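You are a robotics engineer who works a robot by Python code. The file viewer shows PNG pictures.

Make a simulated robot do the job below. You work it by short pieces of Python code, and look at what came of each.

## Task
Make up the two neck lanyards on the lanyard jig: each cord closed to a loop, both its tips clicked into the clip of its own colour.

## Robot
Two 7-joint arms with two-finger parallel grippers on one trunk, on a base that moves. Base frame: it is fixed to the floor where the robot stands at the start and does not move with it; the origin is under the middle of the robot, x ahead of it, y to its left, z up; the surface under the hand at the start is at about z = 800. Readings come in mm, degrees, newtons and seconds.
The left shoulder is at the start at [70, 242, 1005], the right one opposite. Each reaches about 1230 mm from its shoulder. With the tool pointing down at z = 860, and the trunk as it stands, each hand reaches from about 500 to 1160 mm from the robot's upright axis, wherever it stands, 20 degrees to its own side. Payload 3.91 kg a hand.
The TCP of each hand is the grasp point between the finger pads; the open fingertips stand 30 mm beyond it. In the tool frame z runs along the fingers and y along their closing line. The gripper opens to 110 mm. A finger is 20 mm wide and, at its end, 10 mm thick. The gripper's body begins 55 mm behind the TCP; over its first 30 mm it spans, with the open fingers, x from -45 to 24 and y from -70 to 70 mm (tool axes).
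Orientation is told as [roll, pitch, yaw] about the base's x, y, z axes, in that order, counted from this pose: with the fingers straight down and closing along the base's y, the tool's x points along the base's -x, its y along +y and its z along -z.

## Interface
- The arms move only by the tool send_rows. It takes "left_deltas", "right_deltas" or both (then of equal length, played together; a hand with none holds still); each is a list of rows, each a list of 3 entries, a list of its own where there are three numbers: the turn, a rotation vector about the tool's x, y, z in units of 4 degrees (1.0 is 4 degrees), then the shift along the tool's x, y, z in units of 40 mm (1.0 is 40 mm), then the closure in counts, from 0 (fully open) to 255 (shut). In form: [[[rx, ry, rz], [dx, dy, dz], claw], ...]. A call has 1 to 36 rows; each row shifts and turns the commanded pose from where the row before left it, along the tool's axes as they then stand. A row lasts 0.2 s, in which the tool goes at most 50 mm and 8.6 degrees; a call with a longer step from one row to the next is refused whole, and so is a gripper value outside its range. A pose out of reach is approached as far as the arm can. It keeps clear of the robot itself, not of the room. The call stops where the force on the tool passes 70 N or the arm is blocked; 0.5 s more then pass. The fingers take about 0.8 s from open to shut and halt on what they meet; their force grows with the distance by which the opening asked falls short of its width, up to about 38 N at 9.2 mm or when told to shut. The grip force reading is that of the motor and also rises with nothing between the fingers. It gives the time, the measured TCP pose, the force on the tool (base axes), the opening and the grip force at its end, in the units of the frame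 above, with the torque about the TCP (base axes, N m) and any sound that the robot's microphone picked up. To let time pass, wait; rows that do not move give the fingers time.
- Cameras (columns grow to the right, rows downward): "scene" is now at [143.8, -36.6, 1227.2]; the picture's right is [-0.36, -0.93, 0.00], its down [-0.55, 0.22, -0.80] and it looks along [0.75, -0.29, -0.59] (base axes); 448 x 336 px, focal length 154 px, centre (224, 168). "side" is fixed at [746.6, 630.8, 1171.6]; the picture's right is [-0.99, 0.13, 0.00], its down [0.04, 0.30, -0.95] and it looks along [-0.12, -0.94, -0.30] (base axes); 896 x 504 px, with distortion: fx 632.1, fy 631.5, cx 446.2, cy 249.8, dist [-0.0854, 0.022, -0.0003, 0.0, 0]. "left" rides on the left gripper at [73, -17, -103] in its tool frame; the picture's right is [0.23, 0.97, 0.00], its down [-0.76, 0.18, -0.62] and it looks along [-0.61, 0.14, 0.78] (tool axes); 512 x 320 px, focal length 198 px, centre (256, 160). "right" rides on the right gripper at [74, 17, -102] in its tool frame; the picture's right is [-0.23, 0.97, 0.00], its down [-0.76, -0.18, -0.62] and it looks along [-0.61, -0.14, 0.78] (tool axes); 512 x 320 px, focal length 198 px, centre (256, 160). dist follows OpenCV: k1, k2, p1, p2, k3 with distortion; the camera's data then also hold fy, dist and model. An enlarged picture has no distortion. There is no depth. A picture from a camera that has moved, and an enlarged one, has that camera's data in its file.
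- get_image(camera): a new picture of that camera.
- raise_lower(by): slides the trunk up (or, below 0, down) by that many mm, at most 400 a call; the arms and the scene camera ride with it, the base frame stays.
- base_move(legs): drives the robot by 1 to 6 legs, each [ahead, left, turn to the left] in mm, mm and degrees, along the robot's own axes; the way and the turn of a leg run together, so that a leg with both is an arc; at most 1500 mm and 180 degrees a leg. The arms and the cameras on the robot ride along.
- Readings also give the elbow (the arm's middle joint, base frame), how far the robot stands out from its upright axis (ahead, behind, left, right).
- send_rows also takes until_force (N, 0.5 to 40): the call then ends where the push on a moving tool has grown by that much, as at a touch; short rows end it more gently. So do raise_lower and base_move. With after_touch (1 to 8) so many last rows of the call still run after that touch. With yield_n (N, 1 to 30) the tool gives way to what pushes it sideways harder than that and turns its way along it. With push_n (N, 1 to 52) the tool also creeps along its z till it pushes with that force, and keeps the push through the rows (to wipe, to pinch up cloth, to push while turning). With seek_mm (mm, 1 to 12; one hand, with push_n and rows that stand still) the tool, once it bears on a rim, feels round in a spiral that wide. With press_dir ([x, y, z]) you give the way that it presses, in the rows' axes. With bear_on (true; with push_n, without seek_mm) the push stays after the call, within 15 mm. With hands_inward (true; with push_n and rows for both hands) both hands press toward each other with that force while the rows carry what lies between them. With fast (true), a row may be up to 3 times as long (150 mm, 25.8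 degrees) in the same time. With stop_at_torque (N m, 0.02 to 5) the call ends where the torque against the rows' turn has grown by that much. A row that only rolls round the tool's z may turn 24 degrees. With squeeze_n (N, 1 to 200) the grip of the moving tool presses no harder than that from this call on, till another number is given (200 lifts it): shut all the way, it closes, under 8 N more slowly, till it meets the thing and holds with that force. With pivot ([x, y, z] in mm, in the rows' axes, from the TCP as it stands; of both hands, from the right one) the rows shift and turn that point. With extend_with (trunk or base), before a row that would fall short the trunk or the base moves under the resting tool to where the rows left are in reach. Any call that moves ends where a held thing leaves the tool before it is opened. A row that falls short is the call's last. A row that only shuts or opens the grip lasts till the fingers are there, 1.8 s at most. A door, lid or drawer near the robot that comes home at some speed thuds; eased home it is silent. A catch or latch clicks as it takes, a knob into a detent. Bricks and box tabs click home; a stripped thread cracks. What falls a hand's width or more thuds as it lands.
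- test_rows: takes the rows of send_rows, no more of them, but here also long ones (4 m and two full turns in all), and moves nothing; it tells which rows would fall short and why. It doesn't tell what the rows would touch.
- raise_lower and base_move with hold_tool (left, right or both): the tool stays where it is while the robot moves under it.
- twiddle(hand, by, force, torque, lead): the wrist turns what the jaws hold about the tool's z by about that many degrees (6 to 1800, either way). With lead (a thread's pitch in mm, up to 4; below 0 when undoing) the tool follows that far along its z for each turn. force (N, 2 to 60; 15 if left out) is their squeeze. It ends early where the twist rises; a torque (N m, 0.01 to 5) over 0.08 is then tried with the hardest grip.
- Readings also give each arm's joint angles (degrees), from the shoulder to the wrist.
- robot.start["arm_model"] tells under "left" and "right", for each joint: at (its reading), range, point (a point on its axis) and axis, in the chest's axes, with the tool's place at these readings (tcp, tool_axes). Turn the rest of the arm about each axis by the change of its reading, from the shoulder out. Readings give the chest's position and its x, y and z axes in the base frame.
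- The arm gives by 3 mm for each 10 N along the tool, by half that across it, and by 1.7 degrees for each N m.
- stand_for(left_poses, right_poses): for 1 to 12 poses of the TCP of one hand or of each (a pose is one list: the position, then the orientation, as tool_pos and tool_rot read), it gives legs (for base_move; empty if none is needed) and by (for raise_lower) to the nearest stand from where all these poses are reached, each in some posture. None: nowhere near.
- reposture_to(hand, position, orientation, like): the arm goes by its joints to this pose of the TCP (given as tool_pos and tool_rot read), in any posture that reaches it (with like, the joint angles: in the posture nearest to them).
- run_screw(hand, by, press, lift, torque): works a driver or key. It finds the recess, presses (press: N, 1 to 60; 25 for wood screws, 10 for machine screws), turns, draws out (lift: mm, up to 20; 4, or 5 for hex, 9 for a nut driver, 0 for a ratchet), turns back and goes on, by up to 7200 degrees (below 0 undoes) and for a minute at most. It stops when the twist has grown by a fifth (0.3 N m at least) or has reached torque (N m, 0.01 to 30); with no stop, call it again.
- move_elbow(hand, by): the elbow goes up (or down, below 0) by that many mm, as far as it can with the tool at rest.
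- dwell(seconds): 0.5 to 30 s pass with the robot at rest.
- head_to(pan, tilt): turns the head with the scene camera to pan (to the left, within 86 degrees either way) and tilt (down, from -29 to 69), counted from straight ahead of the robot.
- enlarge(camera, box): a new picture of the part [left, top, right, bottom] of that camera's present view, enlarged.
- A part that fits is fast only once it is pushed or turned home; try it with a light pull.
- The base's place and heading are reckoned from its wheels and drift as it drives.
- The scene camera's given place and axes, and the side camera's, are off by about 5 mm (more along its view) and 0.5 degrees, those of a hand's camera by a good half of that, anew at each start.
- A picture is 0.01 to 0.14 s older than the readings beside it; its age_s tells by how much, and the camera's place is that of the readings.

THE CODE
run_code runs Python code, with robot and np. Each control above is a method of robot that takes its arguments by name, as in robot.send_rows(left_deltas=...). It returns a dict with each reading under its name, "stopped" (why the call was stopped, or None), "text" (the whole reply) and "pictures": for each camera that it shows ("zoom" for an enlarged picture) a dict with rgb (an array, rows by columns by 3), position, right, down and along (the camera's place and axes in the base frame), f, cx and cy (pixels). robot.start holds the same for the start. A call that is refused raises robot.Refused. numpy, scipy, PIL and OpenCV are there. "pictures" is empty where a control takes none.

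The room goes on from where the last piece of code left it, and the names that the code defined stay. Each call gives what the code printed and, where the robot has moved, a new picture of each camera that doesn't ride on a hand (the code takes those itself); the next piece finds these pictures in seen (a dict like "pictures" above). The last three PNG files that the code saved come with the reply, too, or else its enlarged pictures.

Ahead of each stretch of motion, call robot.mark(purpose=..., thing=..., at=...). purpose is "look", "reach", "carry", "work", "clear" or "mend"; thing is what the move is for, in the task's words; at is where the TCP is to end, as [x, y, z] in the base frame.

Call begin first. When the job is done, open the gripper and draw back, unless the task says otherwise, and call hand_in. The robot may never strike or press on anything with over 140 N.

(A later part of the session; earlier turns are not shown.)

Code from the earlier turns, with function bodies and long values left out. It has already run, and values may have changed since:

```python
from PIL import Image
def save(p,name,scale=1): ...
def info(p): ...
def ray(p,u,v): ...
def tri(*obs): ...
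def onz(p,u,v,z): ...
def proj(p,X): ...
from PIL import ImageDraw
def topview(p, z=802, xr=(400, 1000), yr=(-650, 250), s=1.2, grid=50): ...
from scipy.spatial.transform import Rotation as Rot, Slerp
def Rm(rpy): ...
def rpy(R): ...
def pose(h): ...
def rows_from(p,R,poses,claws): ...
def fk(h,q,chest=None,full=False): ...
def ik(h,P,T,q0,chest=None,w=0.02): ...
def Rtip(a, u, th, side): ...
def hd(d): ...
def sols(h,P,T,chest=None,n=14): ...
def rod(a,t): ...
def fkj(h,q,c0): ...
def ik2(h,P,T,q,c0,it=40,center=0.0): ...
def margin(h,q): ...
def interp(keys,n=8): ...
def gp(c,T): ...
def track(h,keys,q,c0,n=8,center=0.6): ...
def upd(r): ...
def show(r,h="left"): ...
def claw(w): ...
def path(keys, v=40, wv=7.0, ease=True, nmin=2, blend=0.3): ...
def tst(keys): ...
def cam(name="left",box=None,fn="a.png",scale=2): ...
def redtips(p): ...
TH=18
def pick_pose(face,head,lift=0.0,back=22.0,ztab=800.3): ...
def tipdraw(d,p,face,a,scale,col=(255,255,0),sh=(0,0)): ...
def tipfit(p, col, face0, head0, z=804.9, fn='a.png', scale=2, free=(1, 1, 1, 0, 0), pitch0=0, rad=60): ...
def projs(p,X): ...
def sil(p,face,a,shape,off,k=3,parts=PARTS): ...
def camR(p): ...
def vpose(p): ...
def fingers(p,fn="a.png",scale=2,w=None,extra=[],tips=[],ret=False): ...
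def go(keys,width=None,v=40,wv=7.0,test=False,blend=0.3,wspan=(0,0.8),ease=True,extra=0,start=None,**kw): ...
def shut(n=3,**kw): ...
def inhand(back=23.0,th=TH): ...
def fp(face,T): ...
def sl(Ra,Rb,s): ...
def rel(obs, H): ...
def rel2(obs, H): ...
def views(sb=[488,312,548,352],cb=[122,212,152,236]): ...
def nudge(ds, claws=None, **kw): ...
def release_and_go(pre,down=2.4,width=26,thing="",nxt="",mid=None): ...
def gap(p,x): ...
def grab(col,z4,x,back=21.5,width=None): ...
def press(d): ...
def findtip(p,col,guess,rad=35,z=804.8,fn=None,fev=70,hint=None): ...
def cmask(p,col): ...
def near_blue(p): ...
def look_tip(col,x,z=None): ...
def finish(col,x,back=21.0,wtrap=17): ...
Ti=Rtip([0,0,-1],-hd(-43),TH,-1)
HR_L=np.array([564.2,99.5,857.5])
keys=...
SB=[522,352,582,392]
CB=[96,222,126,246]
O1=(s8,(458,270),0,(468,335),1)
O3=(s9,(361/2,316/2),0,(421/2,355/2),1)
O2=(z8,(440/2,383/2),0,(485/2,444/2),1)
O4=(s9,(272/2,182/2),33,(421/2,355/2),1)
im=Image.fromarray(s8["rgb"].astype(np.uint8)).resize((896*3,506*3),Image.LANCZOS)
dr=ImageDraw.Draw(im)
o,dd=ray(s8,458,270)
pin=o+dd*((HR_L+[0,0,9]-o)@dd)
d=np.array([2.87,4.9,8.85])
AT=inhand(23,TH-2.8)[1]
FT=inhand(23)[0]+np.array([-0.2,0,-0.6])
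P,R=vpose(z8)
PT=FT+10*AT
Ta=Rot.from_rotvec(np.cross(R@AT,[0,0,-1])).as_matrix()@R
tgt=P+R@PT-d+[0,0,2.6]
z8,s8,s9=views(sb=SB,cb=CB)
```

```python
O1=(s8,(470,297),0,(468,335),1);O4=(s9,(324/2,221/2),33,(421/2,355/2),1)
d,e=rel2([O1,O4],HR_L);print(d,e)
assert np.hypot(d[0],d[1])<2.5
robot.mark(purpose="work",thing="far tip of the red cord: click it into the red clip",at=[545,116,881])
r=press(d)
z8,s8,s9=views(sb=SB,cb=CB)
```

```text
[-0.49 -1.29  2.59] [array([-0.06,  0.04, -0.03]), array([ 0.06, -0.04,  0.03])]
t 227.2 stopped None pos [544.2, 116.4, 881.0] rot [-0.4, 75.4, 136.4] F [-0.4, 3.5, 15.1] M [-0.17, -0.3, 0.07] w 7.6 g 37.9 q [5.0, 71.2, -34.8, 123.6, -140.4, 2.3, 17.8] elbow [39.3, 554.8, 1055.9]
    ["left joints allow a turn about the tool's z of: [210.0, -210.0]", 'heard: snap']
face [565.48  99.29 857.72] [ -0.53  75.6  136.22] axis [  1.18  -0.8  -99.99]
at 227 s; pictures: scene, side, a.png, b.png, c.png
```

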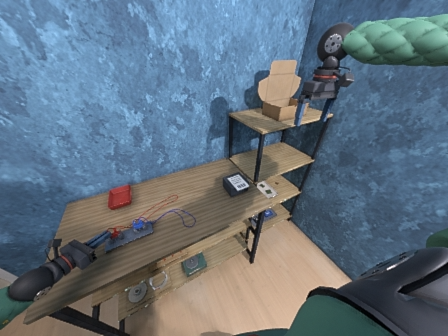

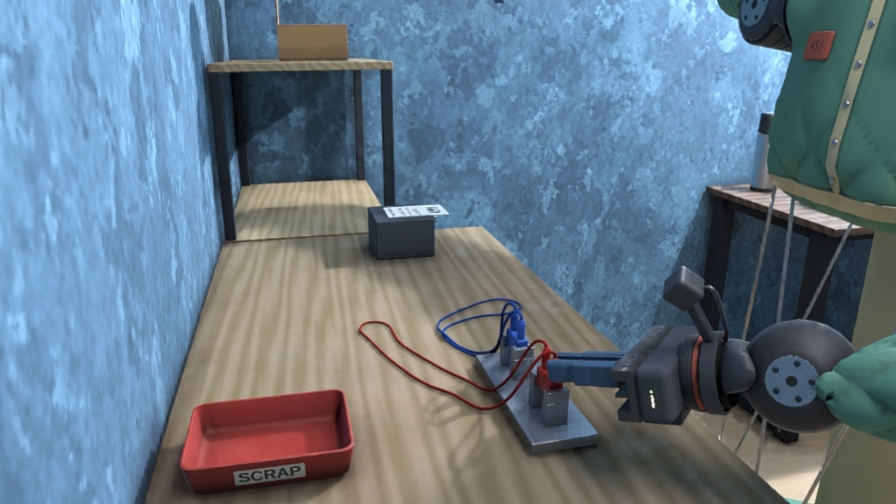

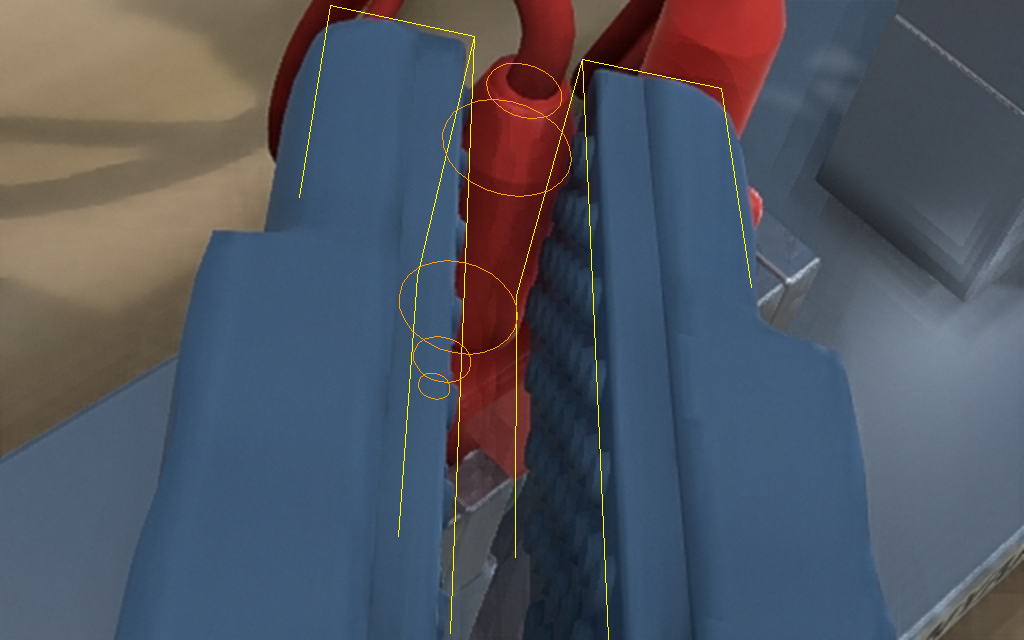

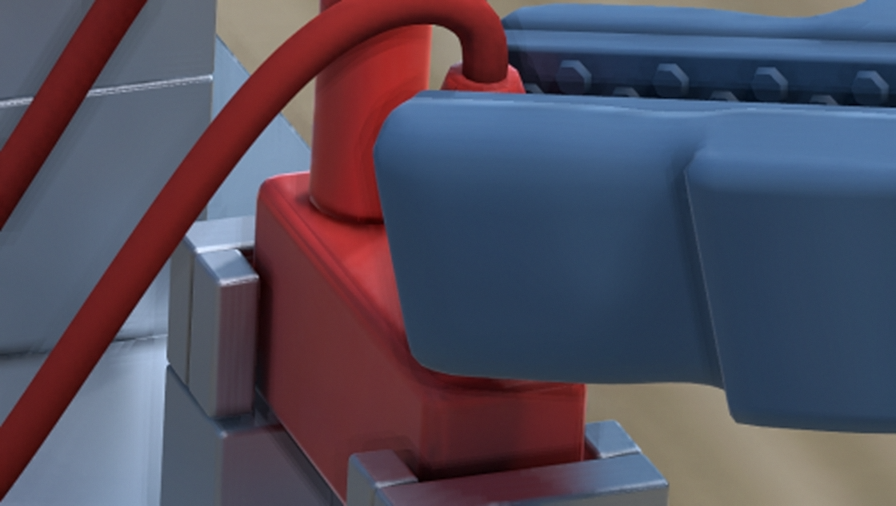

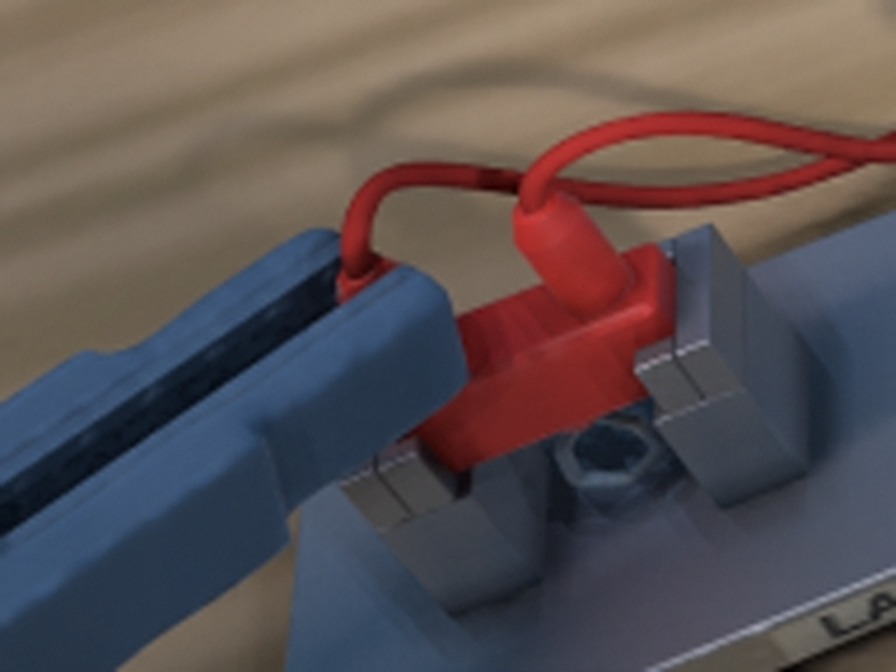

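```python
robot.mark(purpose="work",thing="far tip of the red cord: light pull to check it",at=[544,116,884])
r=nudge([[0,0,2.2],[0,0,2.2],[0,0,2.0],[0,0,0],[0,0,0]])
s=cam("side",box=SB,fn="a.png",scale=1)
```

```text
t 228.3 stopped None pos [544.8, 115.7, 882.8] rot [0.4, 74.6, 137.0] F [0.5, 1.8, -0.8] M [0.08, 0.0, 0.06] w 7.6 g 38.1 q [5.6, 71.6, -35.2, 124.0, -139.9, 3.2, 18.0] elbow [39.8, 556.5, 1061.2]
    ["left joints allow a turn about the tool's z of: [210.0, -210.0]"]
at 228 s; pictures: scene, side, a.png
```

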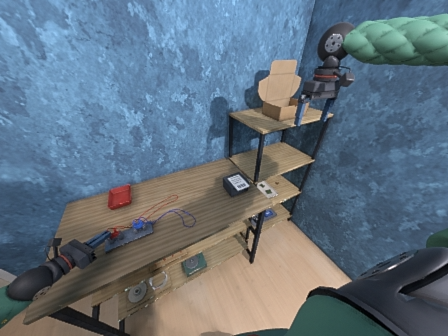

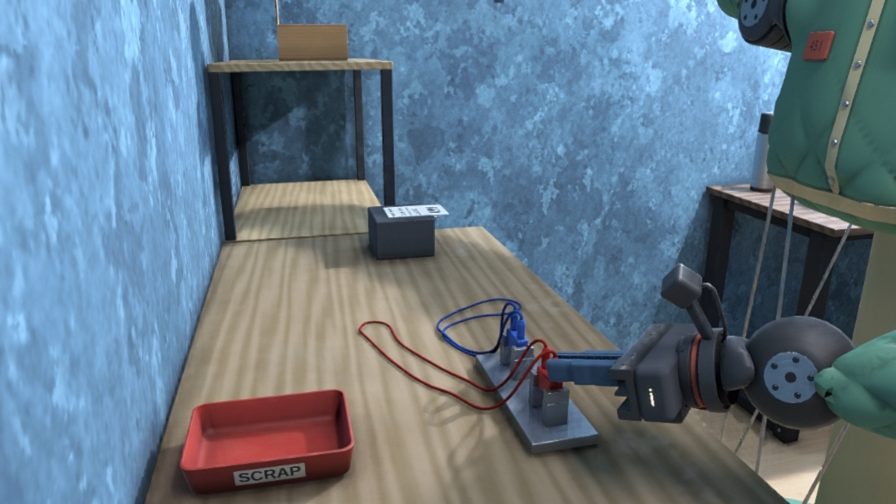

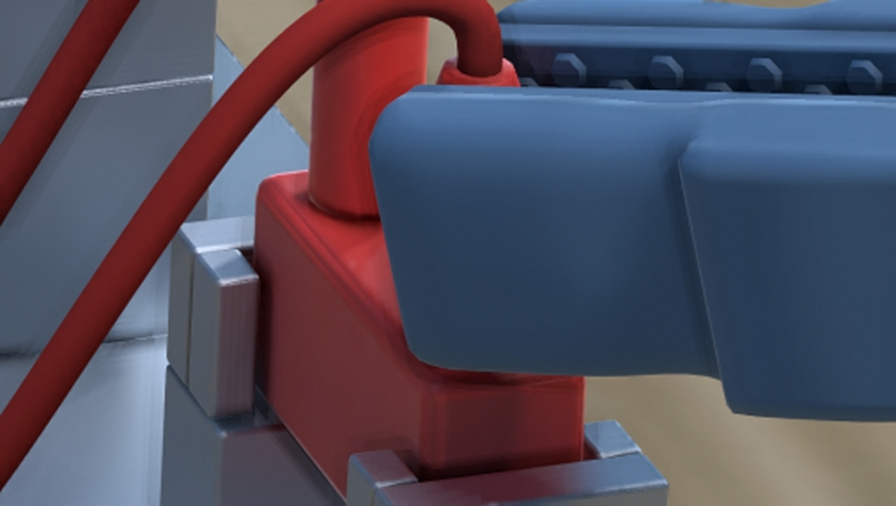

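```python
P,R=vpose(robot.get_image(camera="left")["pictures"]["left"])
Te=Rtip([0,0,-1],-hd(-48),45,-1);pe=P-60*R[:,2]+[0,10,110]
robot.mark(purpose="clear",thing="red lanyard",at=[float(v) for v in pe])
tst([(P-30*R[:,2]+[0,0,3],R),(pe,Te)])
r=nudge([[0,0,-0.9],[0,0,0],[0,0,0]],claws=[255,255,claw(17)])
P,R=vpose(robot.get_image(camera="left")["pictures"]["left"])
r=go([(P-32*R[:,2]+[0,0,3],R),(pe,Te)],start=(P,R),v=25,width=110,wspan=(0.45,0.95))
r=upd(robot.dwell(seconds=1.5))
s=cam("side",box=[475,295,600,410],fn="a.png",scale=1.5)
c=cam("scene",box=[98,185,208,262],fn="b.png",scale=2.5)
h=cam("left",box=[150,20,400,200],fn="c.png",scale=2.5)
```

```text
every row is in reach
t 229.3 stopped None pos [545.3, 116.1, 880.3] rot [0.5, 74.8, 137.3] F [0.3, 0.1, -0.7] M [-0.01, -0.01, 0.01] w 16.6 g 0.1 q [5.5, 71.6, -35.3, 123.8, -139.9, 2.8, 17.8] elbow [39.8, 556.5, 1061.2]
    ["left joints allow a turn about the tool's z of: [210.0, -210.0]"]
t 231.6 stopped None pos [500.4, 163.9, 1008.4] rot [-0.2, 44.7, 132.1] F [0.9, -0.2, 1.0] M [0.0, -0.02, 0.02] w 110.0 g 0.0 q [26.3, 88.2, -39.3, 133.8, -98.2, 36.9, -3.3] elbow [30.8, 591.4, 1225.4]
    ["left joints allow a turn about the tool's z of: [160.0, -170.0]"]
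   target [ 501.7  167.3 1005.4] [  0.  45. 132.] 9 rows
at 233 s; pictures: scene, side, a.png, b.png, c.png
```

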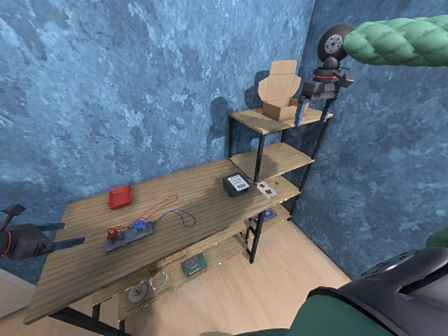

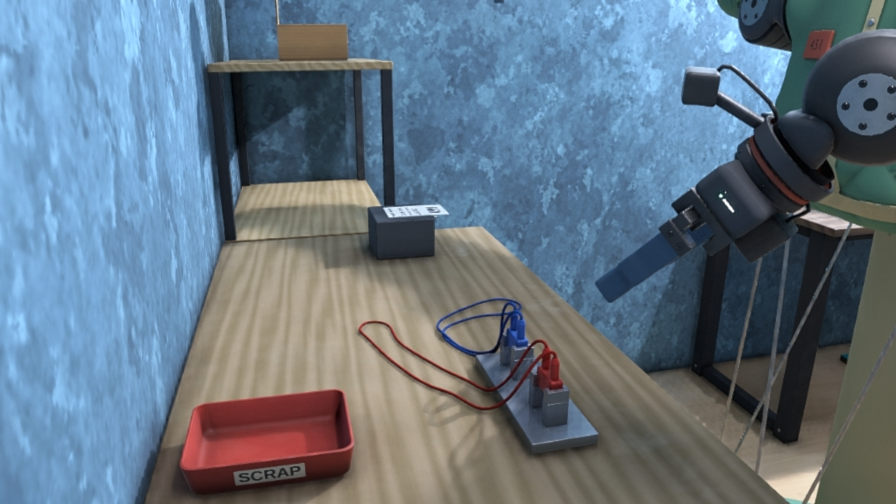

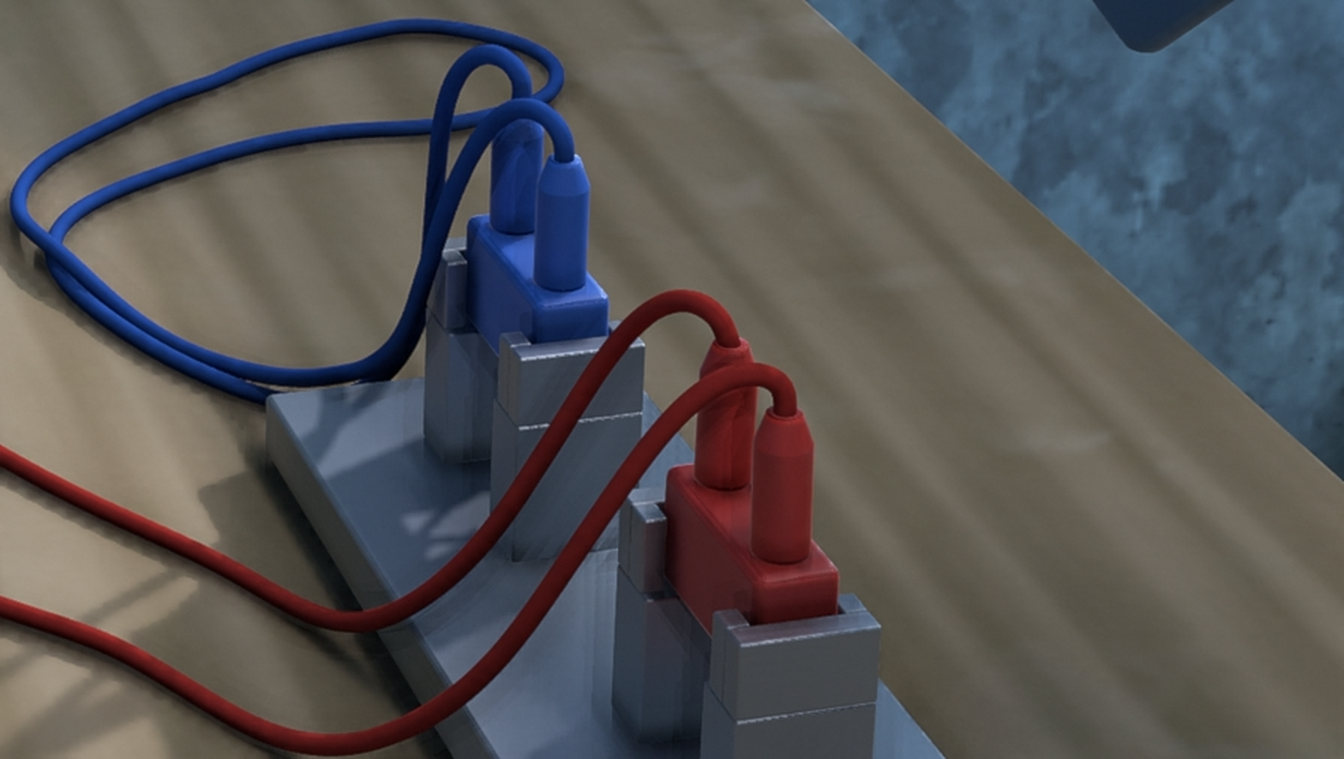

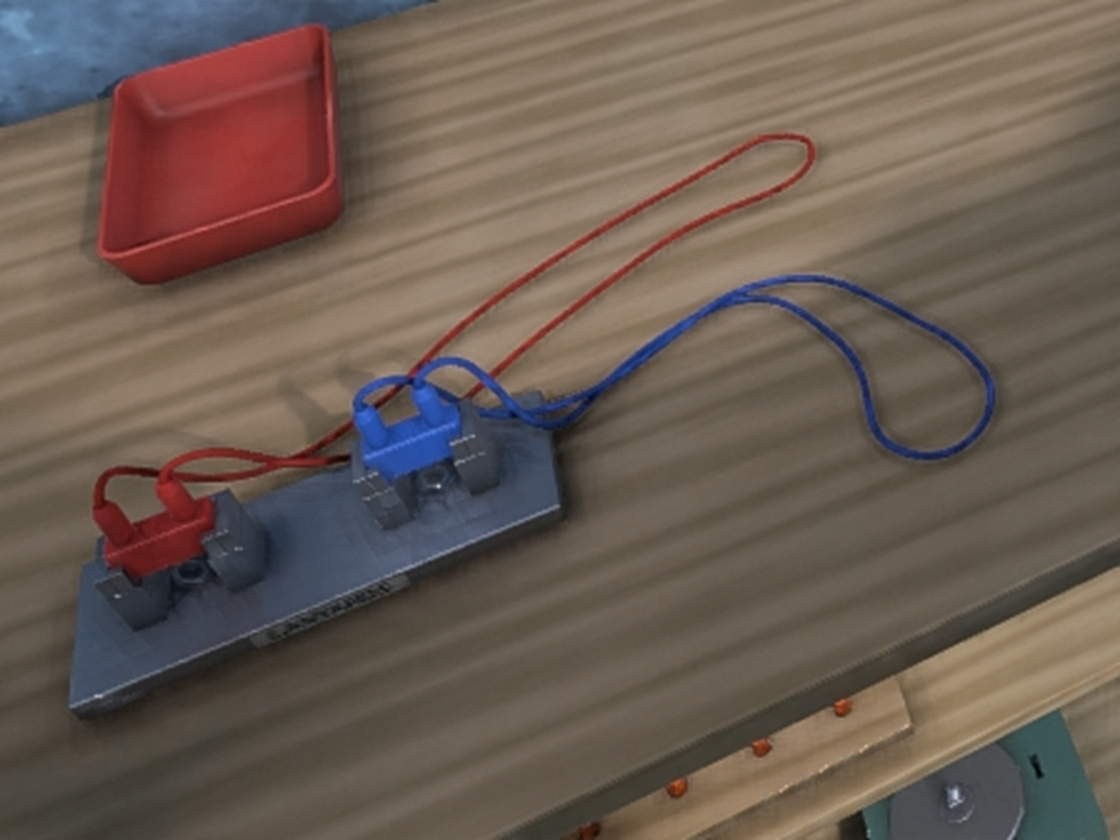

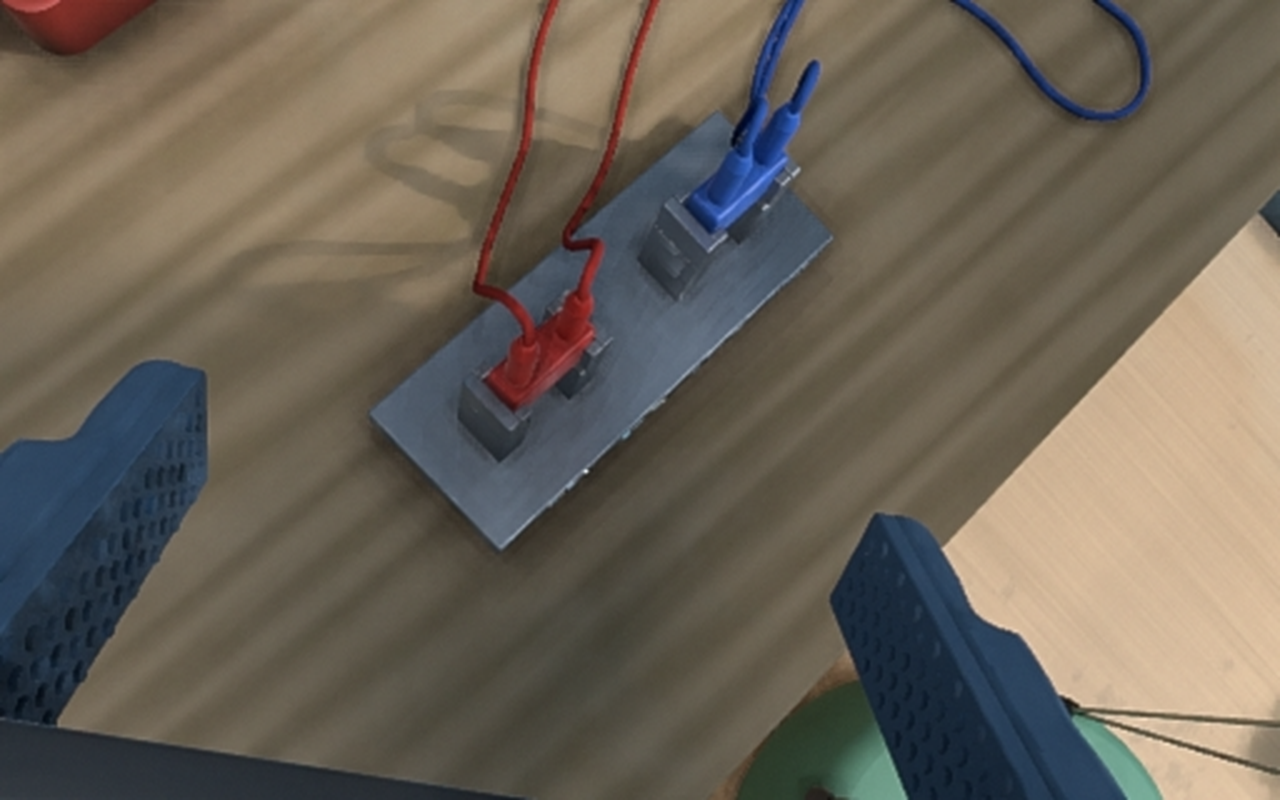

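Request:
hand_in()

```text
Handed in.
```

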